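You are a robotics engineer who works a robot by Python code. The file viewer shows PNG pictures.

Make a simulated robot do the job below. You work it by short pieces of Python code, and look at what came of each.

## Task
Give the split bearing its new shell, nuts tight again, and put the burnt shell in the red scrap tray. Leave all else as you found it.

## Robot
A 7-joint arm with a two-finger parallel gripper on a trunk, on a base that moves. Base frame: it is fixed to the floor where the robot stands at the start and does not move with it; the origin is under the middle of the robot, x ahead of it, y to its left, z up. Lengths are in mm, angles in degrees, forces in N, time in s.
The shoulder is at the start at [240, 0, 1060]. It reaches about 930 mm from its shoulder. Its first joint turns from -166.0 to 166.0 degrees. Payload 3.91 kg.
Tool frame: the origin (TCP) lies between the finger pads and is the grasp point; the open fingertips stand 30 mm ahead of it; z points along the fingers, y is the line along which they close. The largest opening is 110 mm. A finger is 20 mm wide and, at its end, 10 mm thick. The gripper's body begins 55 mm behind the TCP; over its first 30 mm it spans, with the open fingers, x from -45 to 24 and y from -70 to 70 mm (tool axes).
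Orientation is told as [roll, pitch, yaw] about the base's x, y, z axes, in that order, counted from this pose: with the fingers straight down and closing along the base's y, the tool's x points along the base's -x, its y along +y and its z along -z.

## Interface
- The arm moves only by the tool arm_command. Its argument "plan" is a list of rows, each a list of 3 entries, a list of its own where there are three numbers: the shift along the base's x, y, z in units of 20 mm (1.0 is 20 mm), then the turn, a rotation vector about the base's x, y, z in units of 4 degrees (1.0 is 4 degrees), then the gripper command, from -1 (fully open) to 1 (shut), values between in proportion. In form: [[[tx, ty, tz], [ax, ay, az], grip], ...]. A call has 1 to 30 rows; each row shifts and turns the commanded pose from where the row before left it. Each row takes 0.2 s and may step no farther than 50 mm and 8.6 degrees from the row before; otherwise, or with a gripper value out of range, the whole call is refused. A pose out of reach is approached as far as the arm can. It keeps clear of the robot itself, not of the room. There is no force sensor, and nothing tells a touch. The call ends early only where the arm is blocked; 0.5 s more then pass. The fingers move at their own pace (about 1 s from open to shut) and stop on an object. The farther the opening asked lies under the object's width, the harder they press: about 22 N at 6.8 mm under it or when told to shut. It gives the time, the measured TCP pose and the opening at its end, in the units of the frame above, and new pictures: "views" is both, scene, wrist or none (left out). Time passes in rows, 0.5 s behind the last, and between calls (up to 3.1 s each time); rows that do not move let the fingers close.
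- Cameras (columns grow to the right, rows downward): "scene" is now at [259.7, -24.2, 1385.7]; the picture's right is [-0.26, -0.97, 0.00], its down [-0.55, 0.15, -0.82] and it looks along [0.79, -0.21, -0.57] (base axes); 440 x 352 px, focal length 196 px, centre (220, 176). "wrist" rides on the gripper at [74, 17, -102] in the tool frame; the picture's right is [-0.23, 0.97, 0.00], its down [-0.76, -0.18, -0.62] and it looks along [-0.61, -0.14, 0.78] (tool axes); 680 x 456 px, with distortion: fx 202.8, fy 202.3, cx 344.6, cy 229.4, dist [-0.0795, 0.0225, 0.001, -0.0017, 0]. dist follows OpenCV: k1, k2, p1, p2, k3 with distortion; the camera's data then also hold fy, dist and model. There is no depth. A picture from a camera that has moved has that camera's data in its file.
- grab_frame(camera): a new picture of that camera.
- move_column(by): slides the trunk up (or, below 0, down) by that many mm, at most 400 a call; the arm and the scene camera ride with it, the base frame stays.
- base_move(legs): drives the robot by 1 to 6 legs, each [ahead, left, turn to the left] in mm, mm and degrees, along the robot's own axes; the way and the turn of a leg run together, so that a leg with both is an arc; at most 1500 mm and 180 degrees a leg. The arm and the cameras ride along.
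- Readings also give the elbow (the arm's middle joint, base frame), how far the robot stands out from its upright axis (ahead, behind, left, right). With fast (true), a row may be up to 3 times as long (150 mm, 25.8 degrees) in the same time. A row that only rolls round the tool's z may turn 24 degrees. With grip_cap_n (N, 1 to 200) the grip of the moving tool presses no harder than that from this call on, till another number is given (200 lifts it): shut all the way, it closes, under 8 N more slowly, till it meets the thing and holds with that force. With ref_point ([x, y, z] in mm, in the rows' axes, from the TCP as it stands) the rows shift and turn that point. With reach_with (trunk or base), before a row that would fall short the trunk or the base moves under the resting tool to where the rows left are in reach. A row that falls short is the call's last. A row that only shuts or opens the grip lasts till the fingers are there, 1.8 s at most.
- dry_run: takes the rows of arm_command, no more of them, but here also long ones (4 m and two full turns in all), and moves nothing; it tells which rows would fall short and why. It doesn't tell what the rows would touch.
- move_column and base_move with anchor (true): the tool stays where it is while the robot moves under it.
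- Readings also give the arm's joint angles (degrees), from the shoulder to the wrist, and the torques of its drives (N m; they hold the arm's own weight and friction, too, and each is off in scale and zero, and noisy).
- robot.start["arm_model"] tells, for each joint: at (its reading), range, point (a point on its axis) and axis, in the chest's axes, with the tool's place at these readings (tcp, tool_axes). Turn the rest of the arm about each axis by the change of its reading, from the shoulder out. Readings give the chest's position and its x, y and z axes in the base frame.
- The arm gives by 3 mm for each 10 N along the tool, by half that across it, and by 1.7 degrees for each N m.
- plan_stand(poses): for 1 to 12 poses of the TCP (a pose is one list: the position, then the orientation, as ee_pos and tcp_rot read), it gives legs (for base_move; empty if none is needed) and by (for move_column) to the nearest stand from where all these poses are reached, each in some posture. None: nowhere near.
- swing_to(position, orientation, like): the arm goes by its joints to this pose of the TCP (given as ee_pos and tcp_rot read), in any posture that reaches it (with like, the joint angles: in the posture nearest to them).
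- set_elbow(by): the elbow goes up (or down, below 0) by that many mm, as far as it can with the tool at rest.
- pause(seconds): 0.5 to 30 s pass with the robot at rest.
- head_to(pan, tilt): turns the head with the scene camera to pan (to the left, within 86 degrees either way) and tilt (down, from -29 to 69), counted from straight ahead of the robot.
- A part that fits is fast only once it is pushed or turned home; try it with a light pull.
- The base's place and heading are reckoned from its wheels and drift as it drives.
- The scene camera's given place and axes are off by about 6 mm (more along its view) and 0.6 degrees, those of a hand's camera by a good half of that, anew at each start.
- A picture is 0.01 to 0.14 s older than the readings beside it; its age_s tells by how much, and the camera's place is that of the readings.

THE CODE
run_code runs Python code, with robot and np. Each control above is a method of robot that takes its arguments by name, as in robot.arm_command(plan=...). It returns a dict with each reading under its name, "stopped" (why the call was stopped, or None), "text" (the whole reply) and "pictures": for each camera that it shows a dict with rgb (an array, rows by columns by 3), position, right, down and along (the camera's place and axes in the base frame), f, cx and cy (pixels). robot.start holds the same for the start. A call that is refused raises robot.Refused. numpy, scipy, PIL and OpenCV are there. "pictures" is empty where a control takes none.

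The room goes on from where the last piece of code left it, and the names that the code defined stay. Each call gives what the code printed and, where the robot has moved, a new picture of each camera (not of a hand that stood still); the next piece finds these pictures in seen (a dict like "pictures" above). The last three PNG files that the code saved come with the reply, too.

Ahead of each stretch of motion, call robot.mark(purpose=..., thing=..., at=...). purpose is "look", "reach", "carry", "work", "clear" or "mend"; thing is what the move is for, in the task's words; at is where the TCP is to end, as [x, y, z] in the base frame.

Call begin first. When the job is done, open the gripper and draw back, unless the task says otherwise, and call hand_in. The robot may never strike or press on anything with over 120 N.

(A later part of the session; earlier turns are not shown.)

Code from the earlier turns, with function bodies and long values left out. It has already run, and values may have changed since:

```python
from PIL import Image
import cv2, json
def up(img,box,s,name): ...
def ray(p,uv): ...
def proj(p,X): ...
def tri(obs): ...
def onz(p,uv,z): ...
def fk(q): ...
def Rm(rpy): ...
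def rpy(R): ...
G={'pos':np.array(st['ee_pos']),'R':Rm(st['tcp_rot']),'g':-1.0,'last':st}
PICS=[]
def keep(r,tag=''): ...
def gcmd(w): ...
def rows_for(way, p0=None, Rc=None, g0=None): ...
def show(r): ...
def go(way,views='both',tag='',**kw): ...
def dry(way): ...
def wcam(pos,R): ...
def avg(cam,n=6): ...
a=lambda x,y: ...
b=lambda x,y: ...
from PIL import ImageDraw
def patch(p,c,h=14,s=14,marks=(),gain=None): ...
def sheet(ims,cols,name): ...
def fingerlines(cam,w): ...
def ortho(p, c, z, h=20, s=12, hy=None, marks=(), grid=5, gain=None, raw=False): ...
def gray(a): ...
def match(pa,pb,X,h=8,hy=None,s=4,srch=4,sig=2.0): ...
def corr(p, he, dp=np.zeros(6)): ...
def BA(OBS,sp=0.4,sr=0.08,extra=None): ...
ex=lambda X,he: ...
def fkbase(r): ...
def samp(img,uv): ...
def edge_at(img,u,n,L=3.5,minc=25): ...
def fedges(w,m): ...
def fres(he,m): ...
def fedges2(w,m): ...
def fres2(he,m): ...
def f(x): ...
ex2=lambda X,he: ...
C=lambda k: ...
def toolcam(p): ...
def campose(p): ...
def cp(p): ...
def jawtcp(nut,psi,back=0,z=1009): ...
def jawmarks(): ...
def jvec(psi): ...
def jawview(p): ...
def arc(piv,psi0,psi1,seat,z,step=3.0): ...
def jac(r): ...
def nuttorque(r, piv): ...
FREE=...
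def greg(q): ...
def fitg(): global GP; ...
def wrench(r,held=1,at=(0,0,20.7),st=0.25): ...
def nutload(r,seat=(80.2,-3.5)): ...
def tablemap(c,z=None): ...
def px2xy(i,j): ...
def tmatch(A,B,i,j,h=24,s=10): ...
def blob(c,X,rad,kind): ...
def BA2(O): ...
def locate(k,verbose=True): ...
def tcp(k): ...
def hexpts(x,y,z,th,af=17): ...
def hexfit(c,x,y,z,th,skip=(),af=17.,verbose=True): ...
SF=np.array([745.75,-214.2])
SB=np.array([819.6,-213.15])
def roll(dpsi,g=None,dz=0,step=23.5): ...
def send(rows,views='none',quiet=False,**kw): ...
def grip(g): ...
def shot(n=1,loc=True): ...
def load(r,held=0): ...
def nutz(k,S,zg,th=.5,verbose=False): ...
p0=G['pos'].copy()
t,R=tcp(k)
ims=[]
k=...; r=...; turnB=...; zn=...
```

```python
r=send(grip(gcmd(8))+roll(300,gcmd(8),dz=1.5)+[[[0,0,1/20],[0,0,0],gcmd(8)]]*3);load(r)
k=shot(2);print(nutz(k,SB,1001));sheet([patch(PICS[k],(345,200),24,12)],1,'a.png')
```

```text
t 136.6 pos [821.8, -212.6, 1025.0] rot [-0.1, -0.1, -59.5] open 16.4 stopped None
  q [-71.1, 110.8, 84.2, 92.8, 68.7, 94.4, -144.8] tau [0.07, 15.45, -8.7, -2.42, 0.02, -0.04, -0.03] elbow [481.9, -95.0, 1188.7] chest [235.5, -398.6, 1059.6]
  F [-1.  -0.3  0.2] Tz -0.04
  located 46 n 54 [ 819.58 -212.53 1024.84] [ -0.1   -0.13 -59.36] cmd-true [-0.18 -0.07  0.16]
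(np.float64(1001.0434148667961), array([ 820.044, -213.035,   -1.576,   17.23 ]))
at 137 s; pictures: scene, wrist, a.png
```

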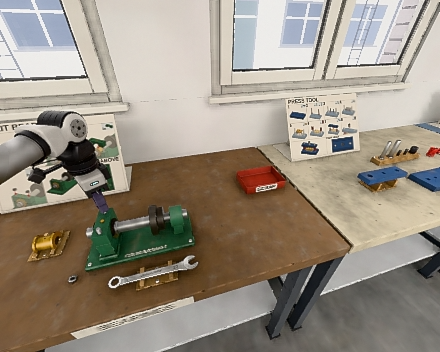

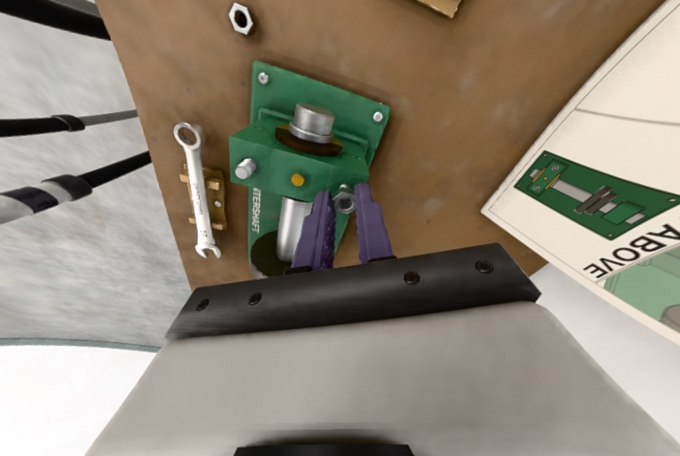

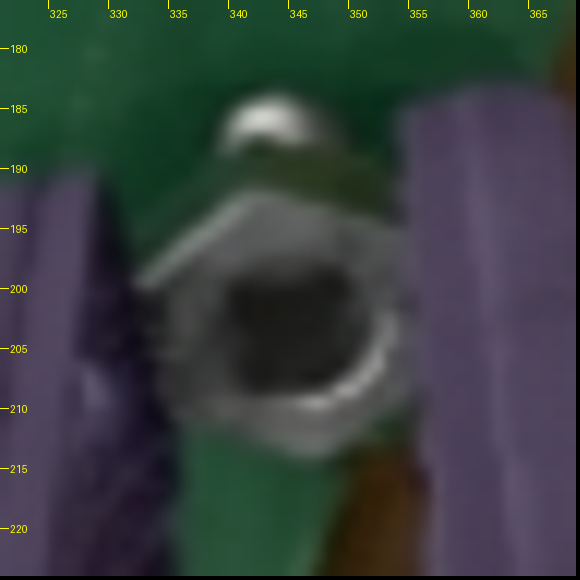

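```python
robot.mark(purpose='carry',thing='far nut',at=[700,-80,912])
p0=G['pos'].copy()
r=go([(p0+[0,0,6],None,None,3),(p0+[0,0,16],None,None,10),([750,-130,1030],[0,0,240],None,35,8.5),([703,-84,965],[0,0,190],None,40,8.5),([700,-80,928],[0,0,180.5],None,25,8),([700,-80,916],None,None,6)],views='none');load(r)
k=shot();t,R=tcp(k)
r=go([([700,-80,916-(t[2]-911.9)],None,None,2.5)],views='none');load(r)
robot.mark(purpose='clear',thing='far nut',at=[700,-80,940])
r=go([(None,None,gcmd(26),5),([700,-80,937],None,None,12)],views='none')
k=shot(2);N2K=k;N2=hexfit(C(k),700,-80,888.1,.5,af=17.4)
ims=[patch(PICS[k],(345,190),30,10)]
robot.mark(purpose='reach',thing='bearing cap',at=[782.7,-213.7,1003])
r=go([([715,-110,1000],None,gcmd(48),40),([755,-175,1040],None,None,40),([782.9,-213.5,1035],None,None,30)],views='none');FREE.append((r['joint angles'],r['joint torques']))
k=shot(2);KCAP=k;ims.append(ortho(C(k),(783,-214),983,60,6,45,grid=10));sheet(ims,3,'a.png')
Image.fromarray(PICS[N2K]['rgb']).resize((1700,1140),Image.LANCZOS).save('b.png')
```

```text
t 141.2 pos [699.6, -79.8, 915.5] rot [0.2, -0.1, -179.2] open 16.4 stopped None
  q [-94.9, 93.3, 83.6, 106.1, 84.8, 95.2, -12.9] tau [-0.16, 15.13, -9.19, -0.28, 0.05, -0.02, -0.11] elbow [343.4, -38.6, 1084.4] chest [236.2, -397.2, 1060.8]
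  err [-0.4  0.2 -0.5] [-0.201  0.098  0.3  ]
  F [-1.  -0.4  0.7] Tz 0.05
  located 47 n 39 [699.13 -80.74 915.08] [   0.24   -0.1  -179.34] cmd-true [0.87 0.74 0.92]
t 141.9 pos [700.9, -79.8, 911.7] rot [0.2, -0.1, -179.2] open 16.4 stopped None
  q [-94.8, 93.1, 84.0, 106.1, 85.1, 95.0, -12.9] tau [0.88, 14.77, -8.45, -0.72, 0.04, -0.1, -0.09] elbow [346.2, -37.6, 1083.4] chest [236.0, -397.3, 1060.8]
  err [ 0.9    0.2   -1.123] [-0.201  0.098  0.3  ]
  F [ 1.7  0.1 -1. ] Tz 0.03
t 143.5 pos [701.0, -80.4, 937.9] rot [0.1, -0.1, -179.6] open 26.3 stopped None
  q [-94.8, 94.9, 81.7, 105.5, 82.8, 96.6, -12.5] tau [0.72, 15.1, -8.66, -1.17, 0.01, 0.03, -0.11] elbow [343.8, -41.0, 1096.5] chest [236.0, -397.3, 1060.8]
  err [ 1.  -0.4  0.9] [-0.101  0.099 -0.1  ]
  located 48 n 47 [699.07 -81.07 936.85] [   0.21   -0.11 -179.62] cmd-true [0.93 1.07 0.15]
  hex [698.74 -81.07   0.47  16.93] n 30 rms 0.18
t 145.3 pos [781.8, -214.5, 1036.2] rot [0.0, -0.1, -179.6] open 48.5 stopped None
  q [-76.1, 107.7, 77.9, 100.2, 70.1, 98.2, -28.4] tau [0.61, 14.08, -8.3, -2.77, 0.12, -0.08, -0.08] elbow [453.6, -77.9, 1175.7] chest [235.0, -397.7, 1060.9]
  err [-1.1 -1.   1.2] [-0.001  0.1   -0.1  ]
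  located 49 n 73 [ 781.17 -215.26 1034.91] [   0.16   -0.21 -179.61] cmd-true [1.73 1.76 0.09]
at 145 s; pictures: scene, wrist, a.png, b.png
```

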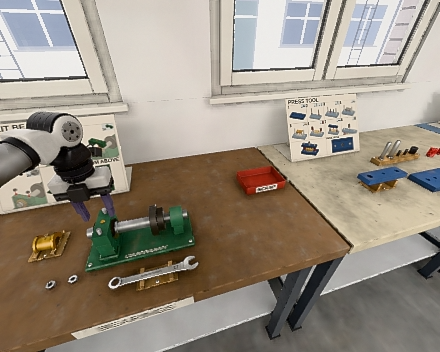

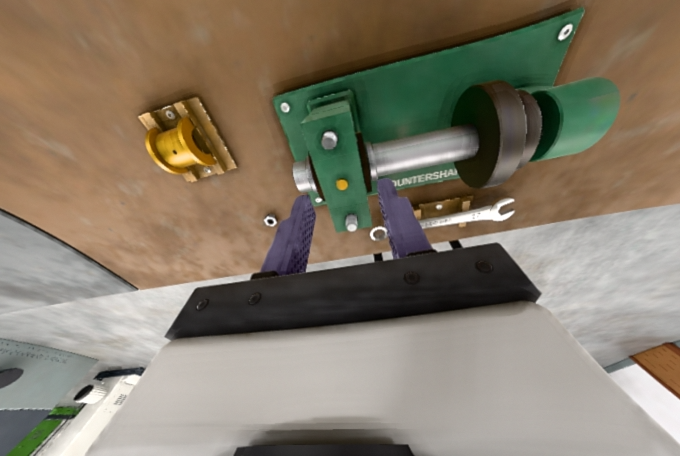

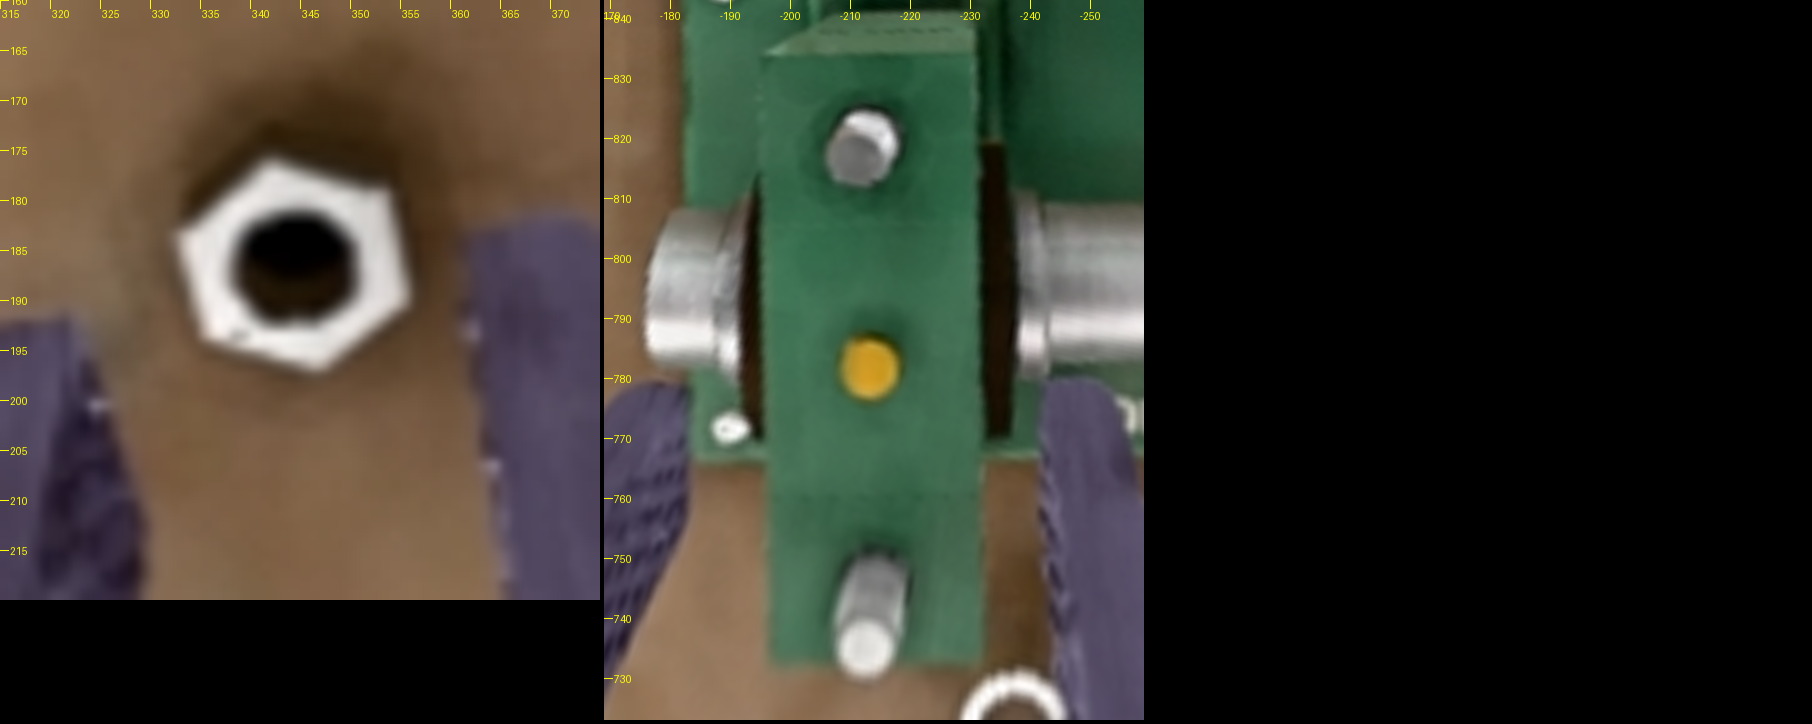

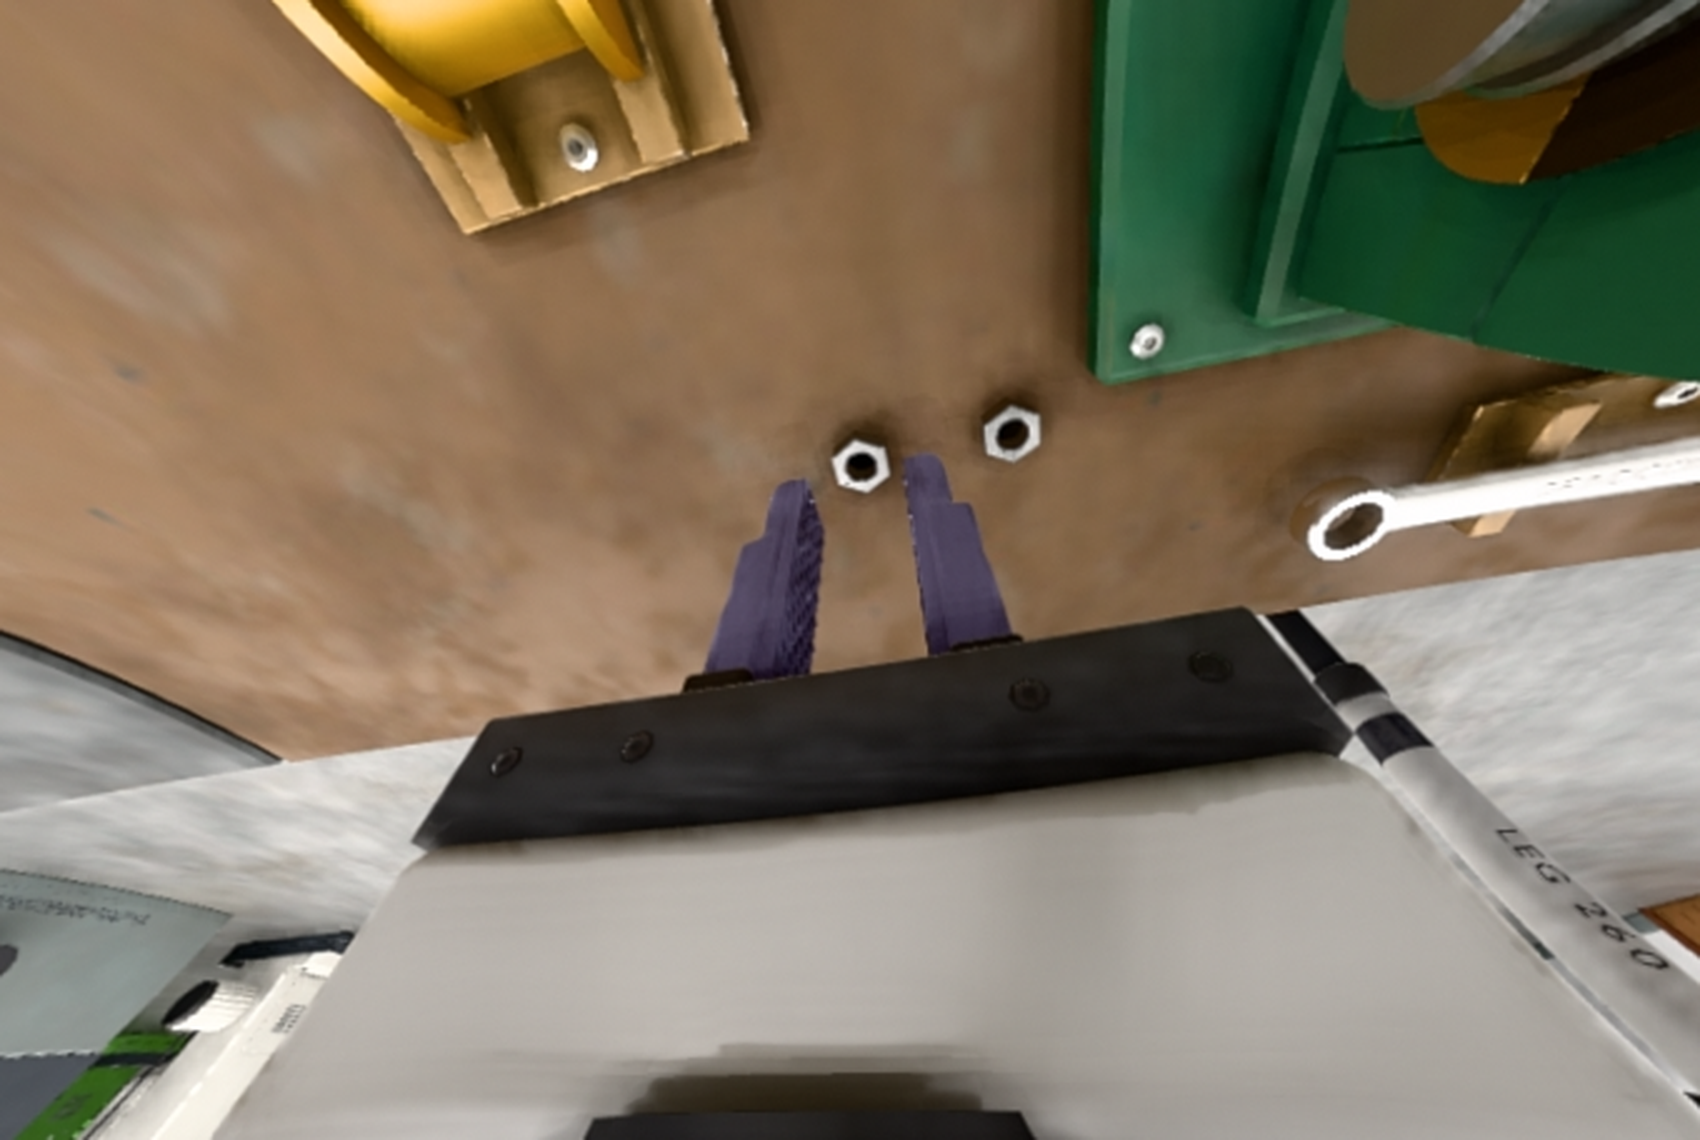

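```python
def vortho(c,y,cx,cz,h=45,hz=35,s=8,gain=.7,marks=()):
    xs=cx-h+(np.arange(2*h*s)+.5)/s;zs=cz+hz-(np.arange(2*hz*s)+.5)/s
    Z,X=np.meshgrid(zs,xs,indexing='ij');P=np.c_[X.ravel(),y+(X.ravel()-783)*0.013,Z.ravel()];uv=proj(c,P)-.5
    uv[((P-c['position'])@c['along'])<0.25*np.linalg.norm(P-c['position'],axis=1)]=-50
    o=cv2.remap(c['rgb'],uv[:,0].reshape(X.shape).astype(np.float32),uv[:,1].reshape(X.shape).astype(np.float32),cv2.INTER_CUBIC)
    im=Image.fromarray((255*(o/255.)**gain).astype(np.uint8));d=ImageDraw.Draw(im)
    for x in range(int(cx-h)+1,int(cx+h)):
        if x%10==0:u=(x-cx+h)*s;d.line([(u,0),(u,8)],fill='yellow');d.text((u-8,9),str(x),fill='yellow')
    for z in range(int(cz-hz)+1,int(cz+hz)):
        if z%5==0:v=(cz+hz-z)*s;d.line([(0,v),(8,v)],fill='yellow');d.text((10,v-5),str(z),fill='yellow')
    for m in marks:d.line([((a-cx+h)*s,(cz+hz-b)*s) for a,b in m],fill='red')
    return im
sheet([vortho(C(48),-191.5,783,955,55,35,8),vortho(C(46),-191.5,783,955,55,35,8),vortho(C(39),-191.5,783,955,55,35,8),vortho(C(8),-236,783,955,55,35,8)],2,'a.png')
```

```text
at 145 s; pictures: a.png
```

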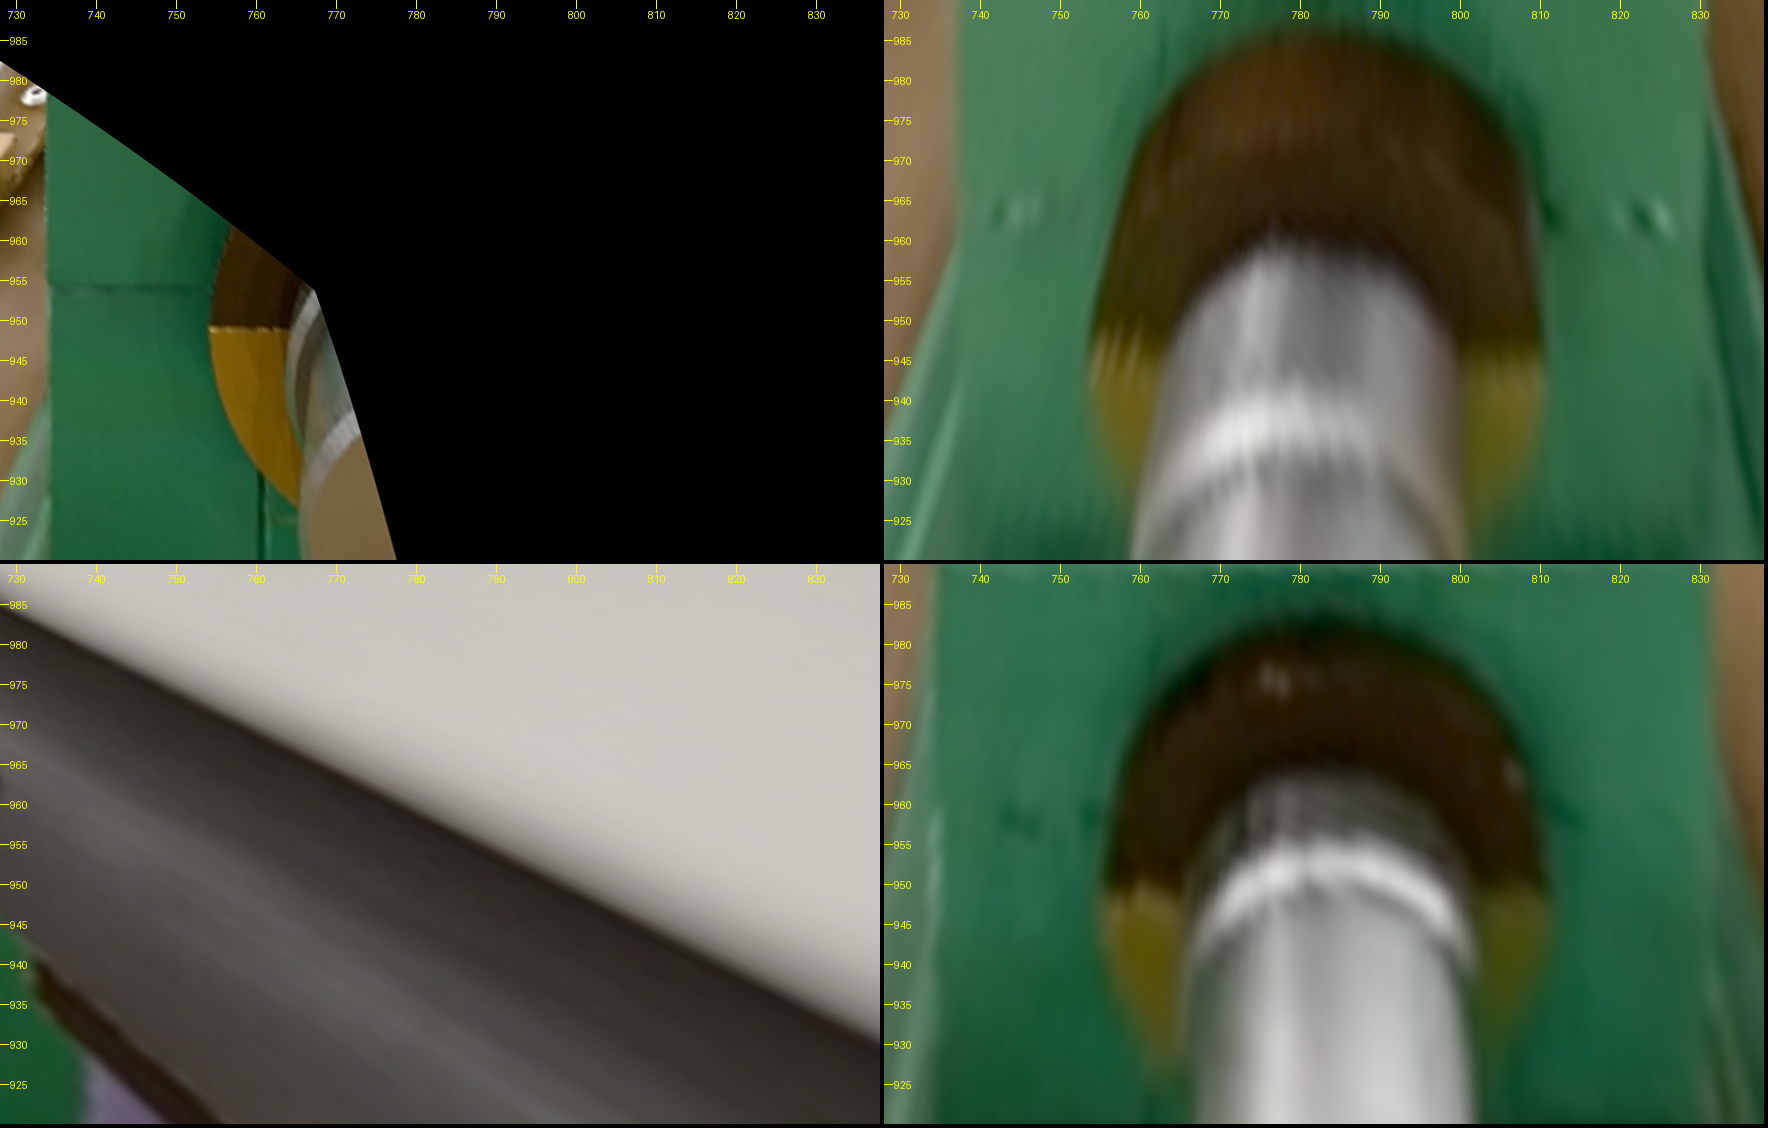

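```python
robot.mark(purpose='reach',thing='bearing cap',at=[782.7,-213.7,989])
r=send([[[0,0,0],[0,0,22.55/4],-1]]*4,quiet=True)
r=go([([783.6,-212.9,1020],[0,0,270.7],-1,10)],views='none');load(r)
k=shot(2)
sheet([ortho(C(k),(783,-214),983,70,6,45,grid=10,marks=[[[783,-214]]])],1,'a.png')
```

```text
t 147.3 pos [784.2, -212.1, 1019.6] rot [0.0, -0.2, -89.5] open 109.8 stopped None
  q [-77.1, 111.1, 82.5, 100.9, 67.8, 92.9, -116.9] tau [0.33, 14.18, -8.52, -2.83, 0.07, 0.02, -0.08] elbow [446.1, -83.2, 1192.9] chest [235.6, -397.5, 1059.8]
  err [ 0.6  0.8 -0.4] [-0.2   -0.002 -0.2  ]
  F [-0.1 -0.3  0.2] Tz 0.01
  located 50 n 43 [ 782.94 -213.4  1020.05] [  0.1  -0.1 -89.5] cmd-true [ 0.66  0.5  -0.05]
at 147 s; pictures: scene, wrist, a.png
```

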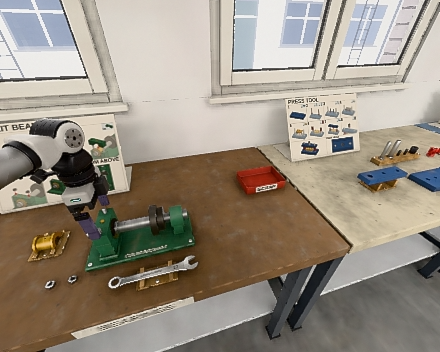

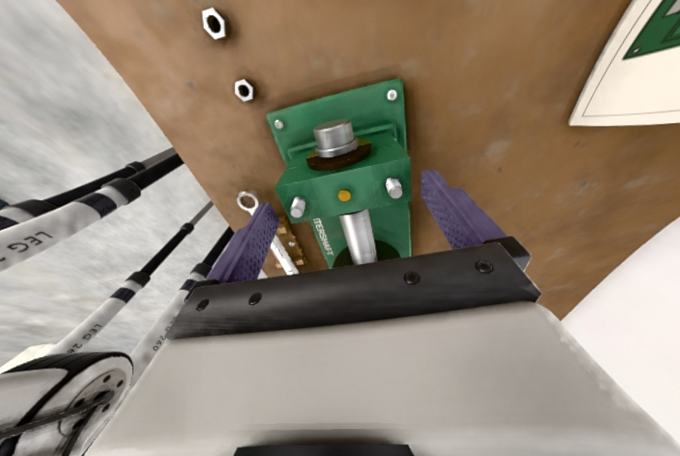

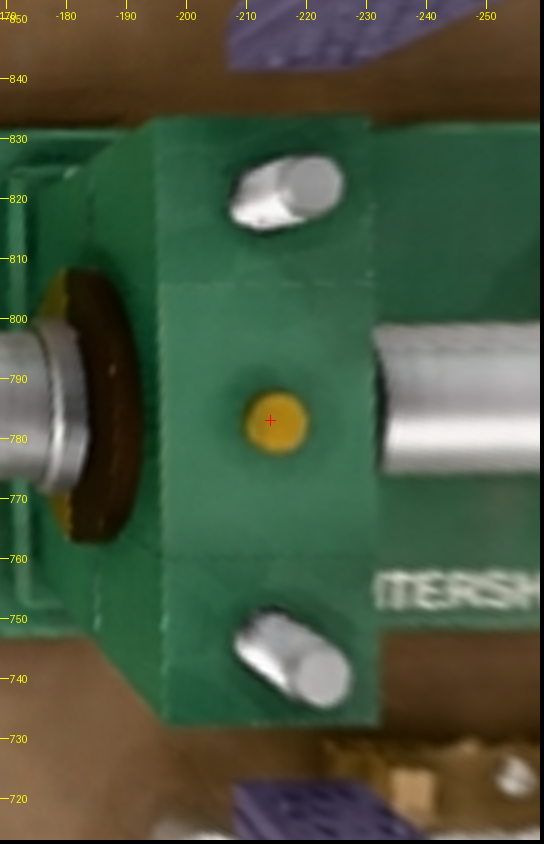

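```python
FREE.append((r['joint angles'],r['joint torques']));fitg()
r=go([([783.5,-213.1,988.5],None,None,8),(None,None,1.0,5)],views='none');load(r)
k=shot(2);KCG=k
robot.mark(purpose='carry',thing='bearing cap',at=[783,-116,918])
r=go([([783.5,-213.1,1001],None,None,3)],views='none');load(r)
k=shot(2)
sheet([patch(PICS[KCG],(345,190),100,4),patch(PICS[k],(345,190),100,4)],2,'a.png')
```

```text
[ 9.916 13.566  5.263 21.063 10.096  1.369  0.    -0.023 -0.024  0.025  0.005  0.018  0.     0.244  0.111  0.053  0.09   0.055 -0.019 -0.065] 0.946833405340865
t 149.4 pos [782.5, -214.4, 988.4] rot [0.1, -0.3, -89.5] open 101.9 stopped None
  q [-77.2, 109.1, 85.2, 103.1, 70.3, 90.1, -117.8] tau [0.53, 14.15, -8.57, -2.65, 0.06, -0.02, -0.08] elbow [449.3, -79.3, 1179.4] chest [235.5, -397.5, 1059.8]
  err [-1.  -1.3 -0.1] [-0.299 -0.103 -0.2  ]
  F [ 0.4 -0.3  0.1] Tz 0.01
  located 51 n 43 [ 782.91 -214.3   987.91] [  0.08  -0.09 -89.51] cmd-true [0.59 1.2  0.59]
t 150.8 pos [783.6, -212.0, 999.1] rot [0.0, -0.3, -89.5] open 101.9 stopped None
  q [-77.2, 109.8, 84.3, 102.4, 69.3, 90.9, -117.4] tau [-0.35, 16.28, -10.76, -3.46, 0.21, 0.12, -0.08] elbow [447.0, -77.9, 1184.1] chest [235.6, -397.8, 1059.5]
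  err [ 0.1  1.1 -1.9] [-0.3   -0.003 -0.2  ]
  F [-1.2  0.5  6.7] Tz 0.01
  located 52 n 42 [ 782.92 -213.13  998.31] [  0.1   -0.16 -89.52] cmd-true [0.58 0.03 2.69]
at 151 s; pictures: scene, wrist, a.png
```

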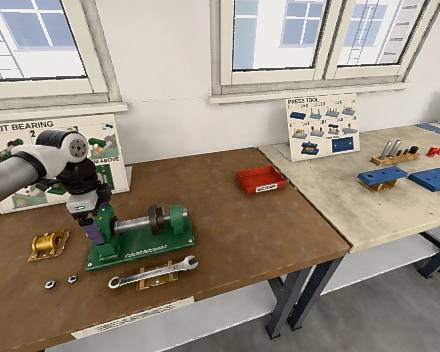

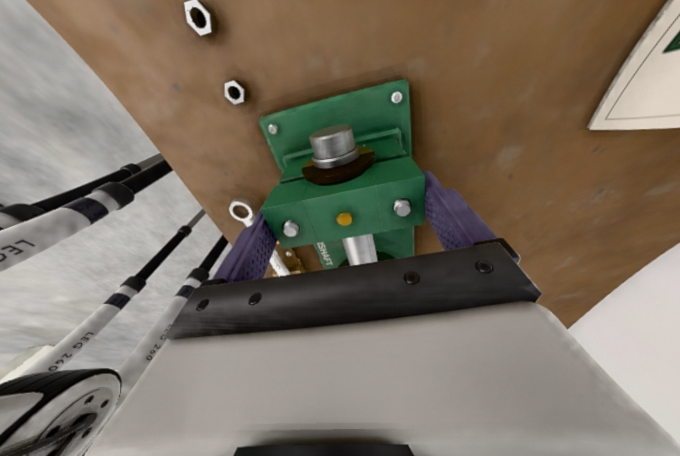

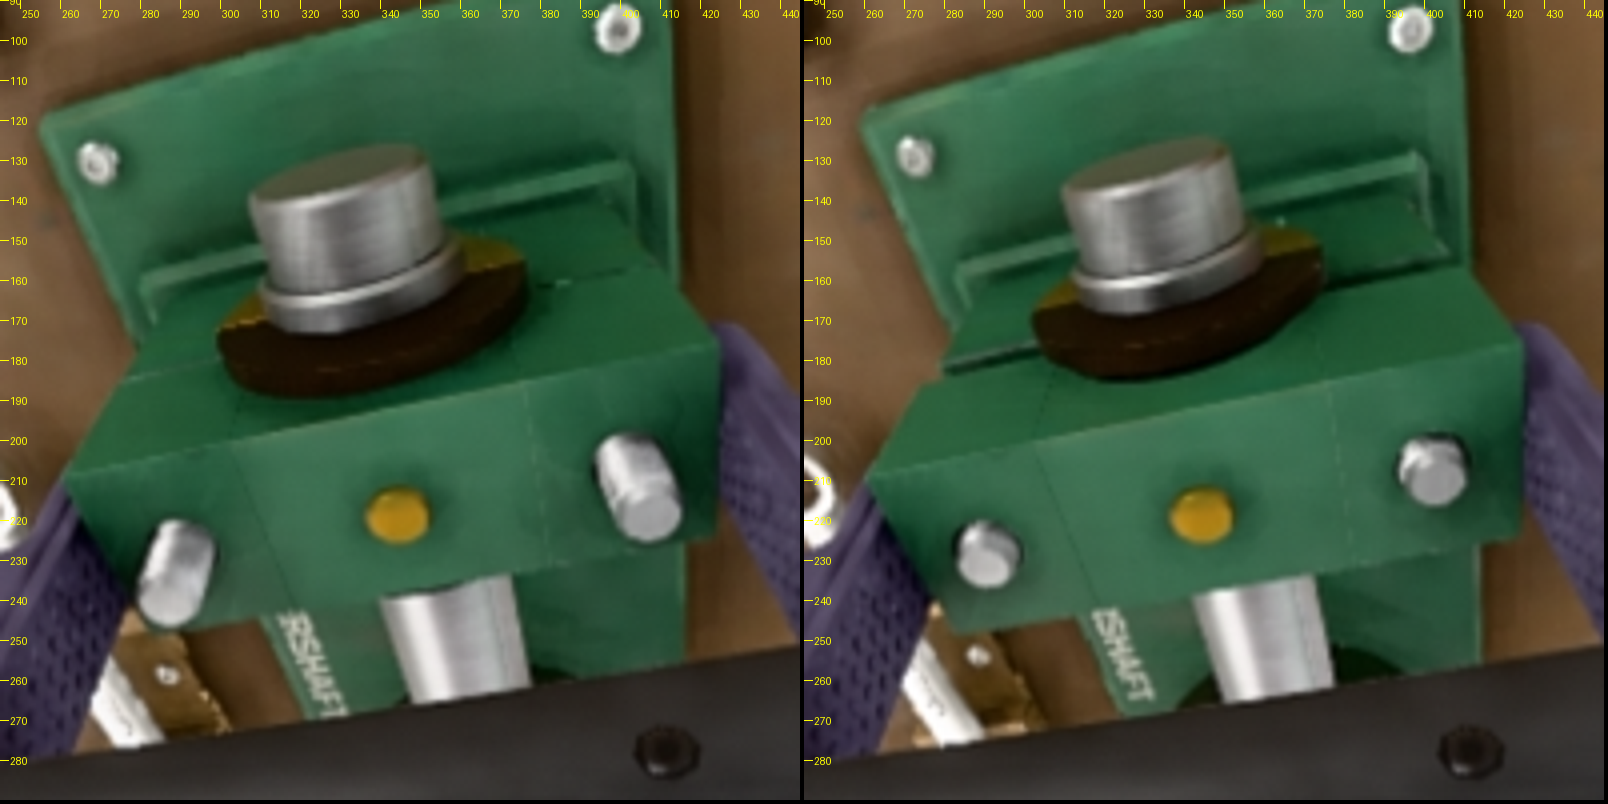

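```python
r=go([([783.5,-213.1,1044],None,None,6),([783.5,-213.1,1052],None,None,8)],views='none');load(r)
k=shot(2);KCUP=k
r=go([([783.5,-185,1056],None,None,20),([783.5,-125,1040],None,None,30),([783.5,-116,990],None,None,30),([783.5,-116,940],None,None,25),([783.5,-116,926],None,None,7)],views='none');load(r)
k=shot(2)
sheet([patch(PICS[KCUP],(345,190),100,4),patch(PICS[k],(345,190),100,4)],2,'a.png')
```

```text
t 152.9 pos [782.8, -213.3, 1053.0] rot [0.1, -0.3, -89.5] open 101.9 stopped None
  q [-77.0, 113.5, 80.3, 98.5, 65.1, 95.2, -115.8] tau [0.9, 15.01, -10.03, -4.15, 0.16, -0.11, -0.13] elbow [447.8, -88.9, 1209.5] chest [235.4, -397.8, 1059.5]
  err [-0.7 -0.2  1. ] [-0.299 -0.103 -0.2  ]
  F [ 1.6 -0.4  4.8] Tz 0.06
  located 53 n 45 [ 782.11 -213.03 1051.72] [  0.17  -0.17 -89.45] cmd-true [ 1.39 -0.07  0.28]
t 155.6 pos [784.3, -115.6, 925.9] rot [0.1, -0.3, -89.5] open 101.9 stopped None
  q [-81.5, 102.2, 90.8, 96.0, 77.8, 87.8, -105.3] tau [0.08, 18.42, -11.36, -2.05, 0.05, 0.04, -0.06] elbow [426.5, -54.2, 1137.6] chest [234.1, -397.9, 1060.6]
  err [ 0.8  0.4 -0.1] [-0.299 -0.103 -0.2  ]
  F [-0.6 -0.1  6.9] Tz -0.00
  located 54 n 39 [ 782.26 -116.71  924.93] [  0.11  -0.19 -89.49] cmd-true [1.24 0.71 1.07]
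at 156 s; pictures: scene, wrist, a.png
```

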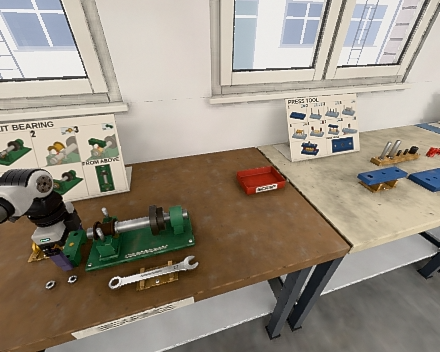

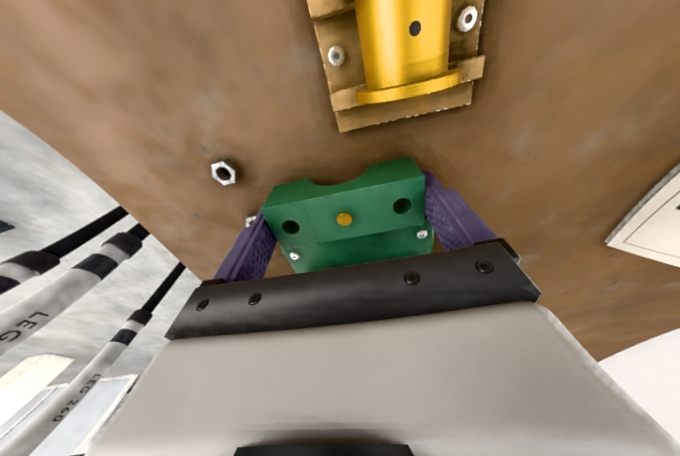

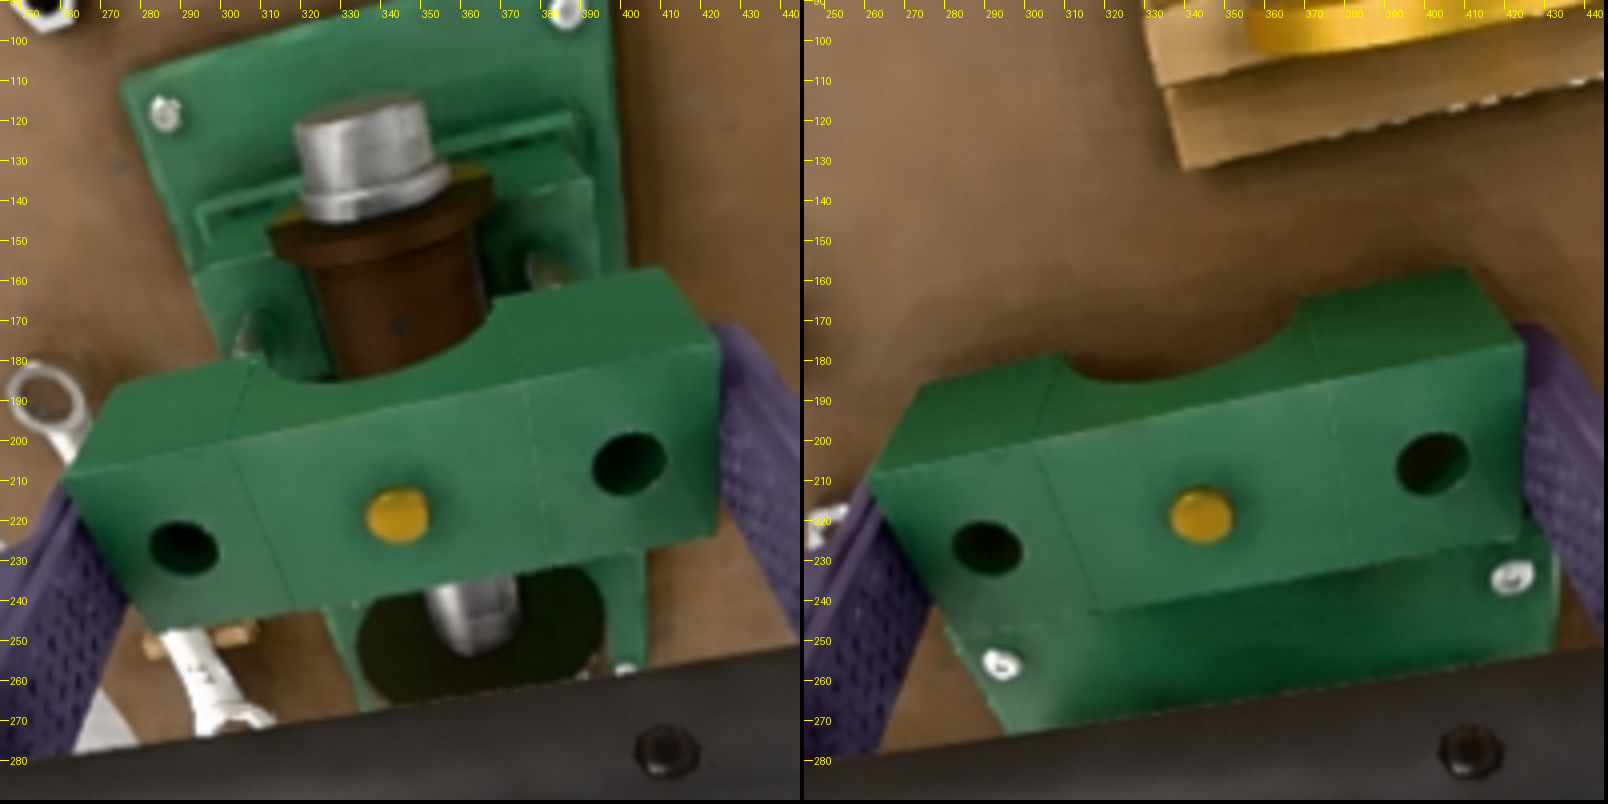

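```python
r=go([([783.5,-116,917.5],None,None,2.5)],views='none');load(r)
k=shot(1);KCD=k
robot.mark(purpose='clear',thing='bearing cap',at=[783.5,-116,965])
r=go([(None,None,-1.0,5),([783.5,-116,955],None,None,12)],views='none')
k=shot(2);KCT=k;ims=[ortho(C(k),(783,-116),912.8,65,6,40,grid=10)]
robot.mark(purpose='reach',thing='burnt shell',at=[782.7,-213.7,998])
r=go([([783.5,-120,1020],[0,0,255],gcmd(60),35,8.4),([783.5,-190,1042],[0,0,200],None,30,8.4),([783.3,-213.2,1025],[0,0,180.7],None,20,8.4)],views='none');FREE.append((r['joint angles'],r['joint torques']))
k=shot(2);KBS=k;ims+=[ortho(C(k),(783,-214),975,45,8,45,grid=10,gain=.7),ortho(C(k),(783,-214),950.3,55,7,45,grid=10,gain=.7)];sheet(ims,3,'a.png')
```

```text
t 156.8 pos [784.0, -116.8, 918.4] rot [0.1, -0.2, -89.5] open 101.9 stopped None
  q [-81.3, 101.7, 91.4, 96.1, 78.4, 87.3, -105.4] tau [0.16, 17.51, -10.75, -1.44, 0.05, -0.15, -0.1] elbow [427.1, -59.9, 1132.9] chest [234.0, -398.0, 1060.6]
  err [ 0.5 -0.8  0.9] [-0.199 -0.102 -0.2  ]
  F [-0.8 -0.8  4.4] Tz 0.03
  located 55 n 34 [ 783.15 -116.91  917.87] [  0.04  -0.16 -89.53] cmd-true [ 0.35  0.91 -0.37]
t 158.6 pos [784.8, -115.3, 955.6] rot [0.1, -0.2, -89.5] open 110.1 stopped None
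  q [-81.2, 104.4, 88.7, 94.6, 75.4, 90.0, -104.6] tau [0.79, 15.67, -8.7, -2.21, 0.05, 0.05, -0.05] elbow [427.0, -62.6, 1150.6] chest [233.8, -398.1, 1060.6]
  err [1.3 0.7 0.6] [-0.199 -0.102 -0.2  ]
  located 56 n 46 [ 783.57 -116.72  954.97] [  0.11  -0.11 -89.52] cmd-true [-0.07  0.72  0.03]
t 161.5 pos [784.3, -211.1, 1026.5] rot [0.3, -0.3, -179.4] open 60.4 stopped None
  q [-75.0, 103.6, 76.0, 99.9, 73.6, 101.2, -29.3] tau [0.08, 15.12, -8.77, -2.19, -0.03, 0.01, -0.13] elbow [462.1, -70.8, 1150.9] chest [235.0, -398.4, 1059.4]
  err [1.  2.1 1.5] [-0.303  0.297 -0.099]
  located 57 n 65 [ 784.35 -213.42 1024.72] [   0.24   -0.28 -179.52] cmd-true [-1.05  0.22  0.28]
at 161 s; pictures: scene, wrist
```

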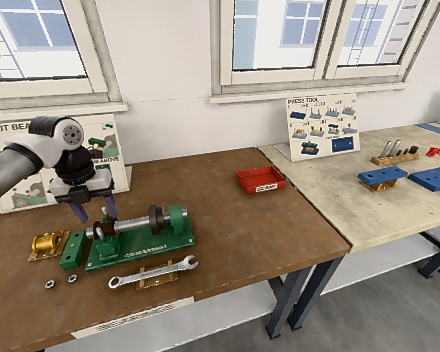

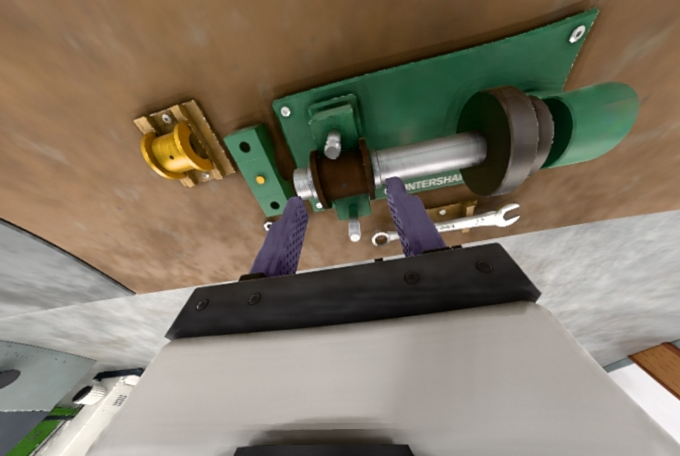

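View /workdir/runs/start0/a.png

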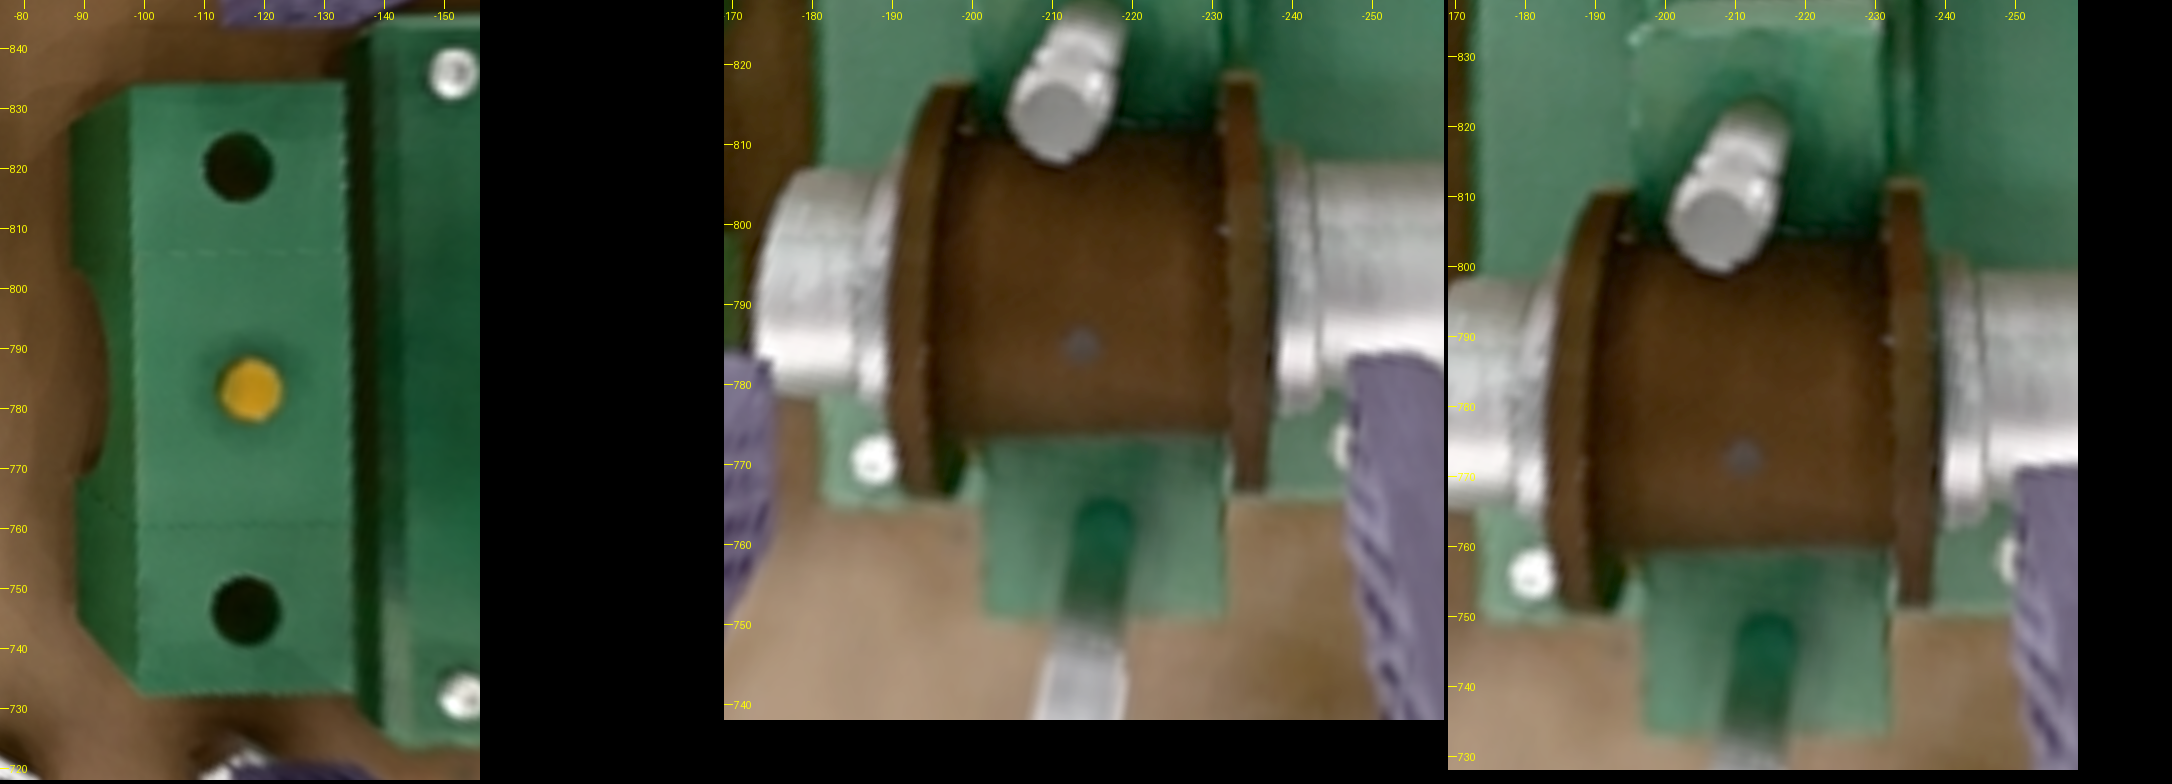

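```python
r=go([([782.6,-213.4,999.7],None,gcmd(57),7),(None,None,1.0,5)],views='none');load(r)
k=shot(2);KBG=k
robot.mark(purpose='carry',thing='burnt shell',at=[930,-740,945])
r=go([([782.6,-213.4,1008],None,None,3),([782.6,-213.4,1022],None,None,7)],views='none');load(r)
k=shot(2);KBU=k
sheet([patch(PICS[KBG],(345,190),60,7,gain=.7),patch(PICS[k],(345,190),60,7,gain=.7)],2,'a.png')
s=avg('scene',2);up(s['rgb'],(220,150,310,210),12,'b.png')
```

```text
t 163.7 pos [782.5, -212.9, 1000.1] rot [0.2, -0.3, -179.3] open 47.3 stopped None
  q [-75.7, 101.8, 77.9, 102.2, 75.4, 99.2, -30.0] tau [0.32, 14.37, -8.84, -1.87, -0.01, -0.05, -0.04] elbow [456.2, -70.3, 1142.6] chest [235.0, -398.4, 1059.4]
  err [-0.1  0.5  0.4] [-0.204  0.298  0.001]
  F [0.3 0.1 0.2] Tz -0.02
  located 58 n 50 [ 781.98 -213.68  999.41] [   0.26   -0.27 -179.44] cmd-true [0.62 0.28 0.29]
t 165.1 pos [783.9, -212.1, 1022.5] rot [0.3, -0.3, -179.3] open 47.3 stopped None
  q [-75.4, 103.5, 76.2, 100.5, 73.6, 100.8, -29.4] tau [0.01, 15.38, -9.15, -1.78, 0.06, -0.04, -0.13] elbow [462.1, -71.3, 1151.5] chest [235.1, -398.3, 1059.4]
  err [1.3 1.3 0.5] [-0.304  0.296  0.001]
  F [-0.9 -0.4  1.5] Tz 0.07
  located 59 n 61 [ 782.34 -213.13 1021.51] [   0.26   -0.27 -179.48] cmd-true [ 0.26 -0.27  0.49]
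noise 0.3993833935950413
pic 60 scene
at 165 s; pictures: scene, wrist, a.png, b.png
```

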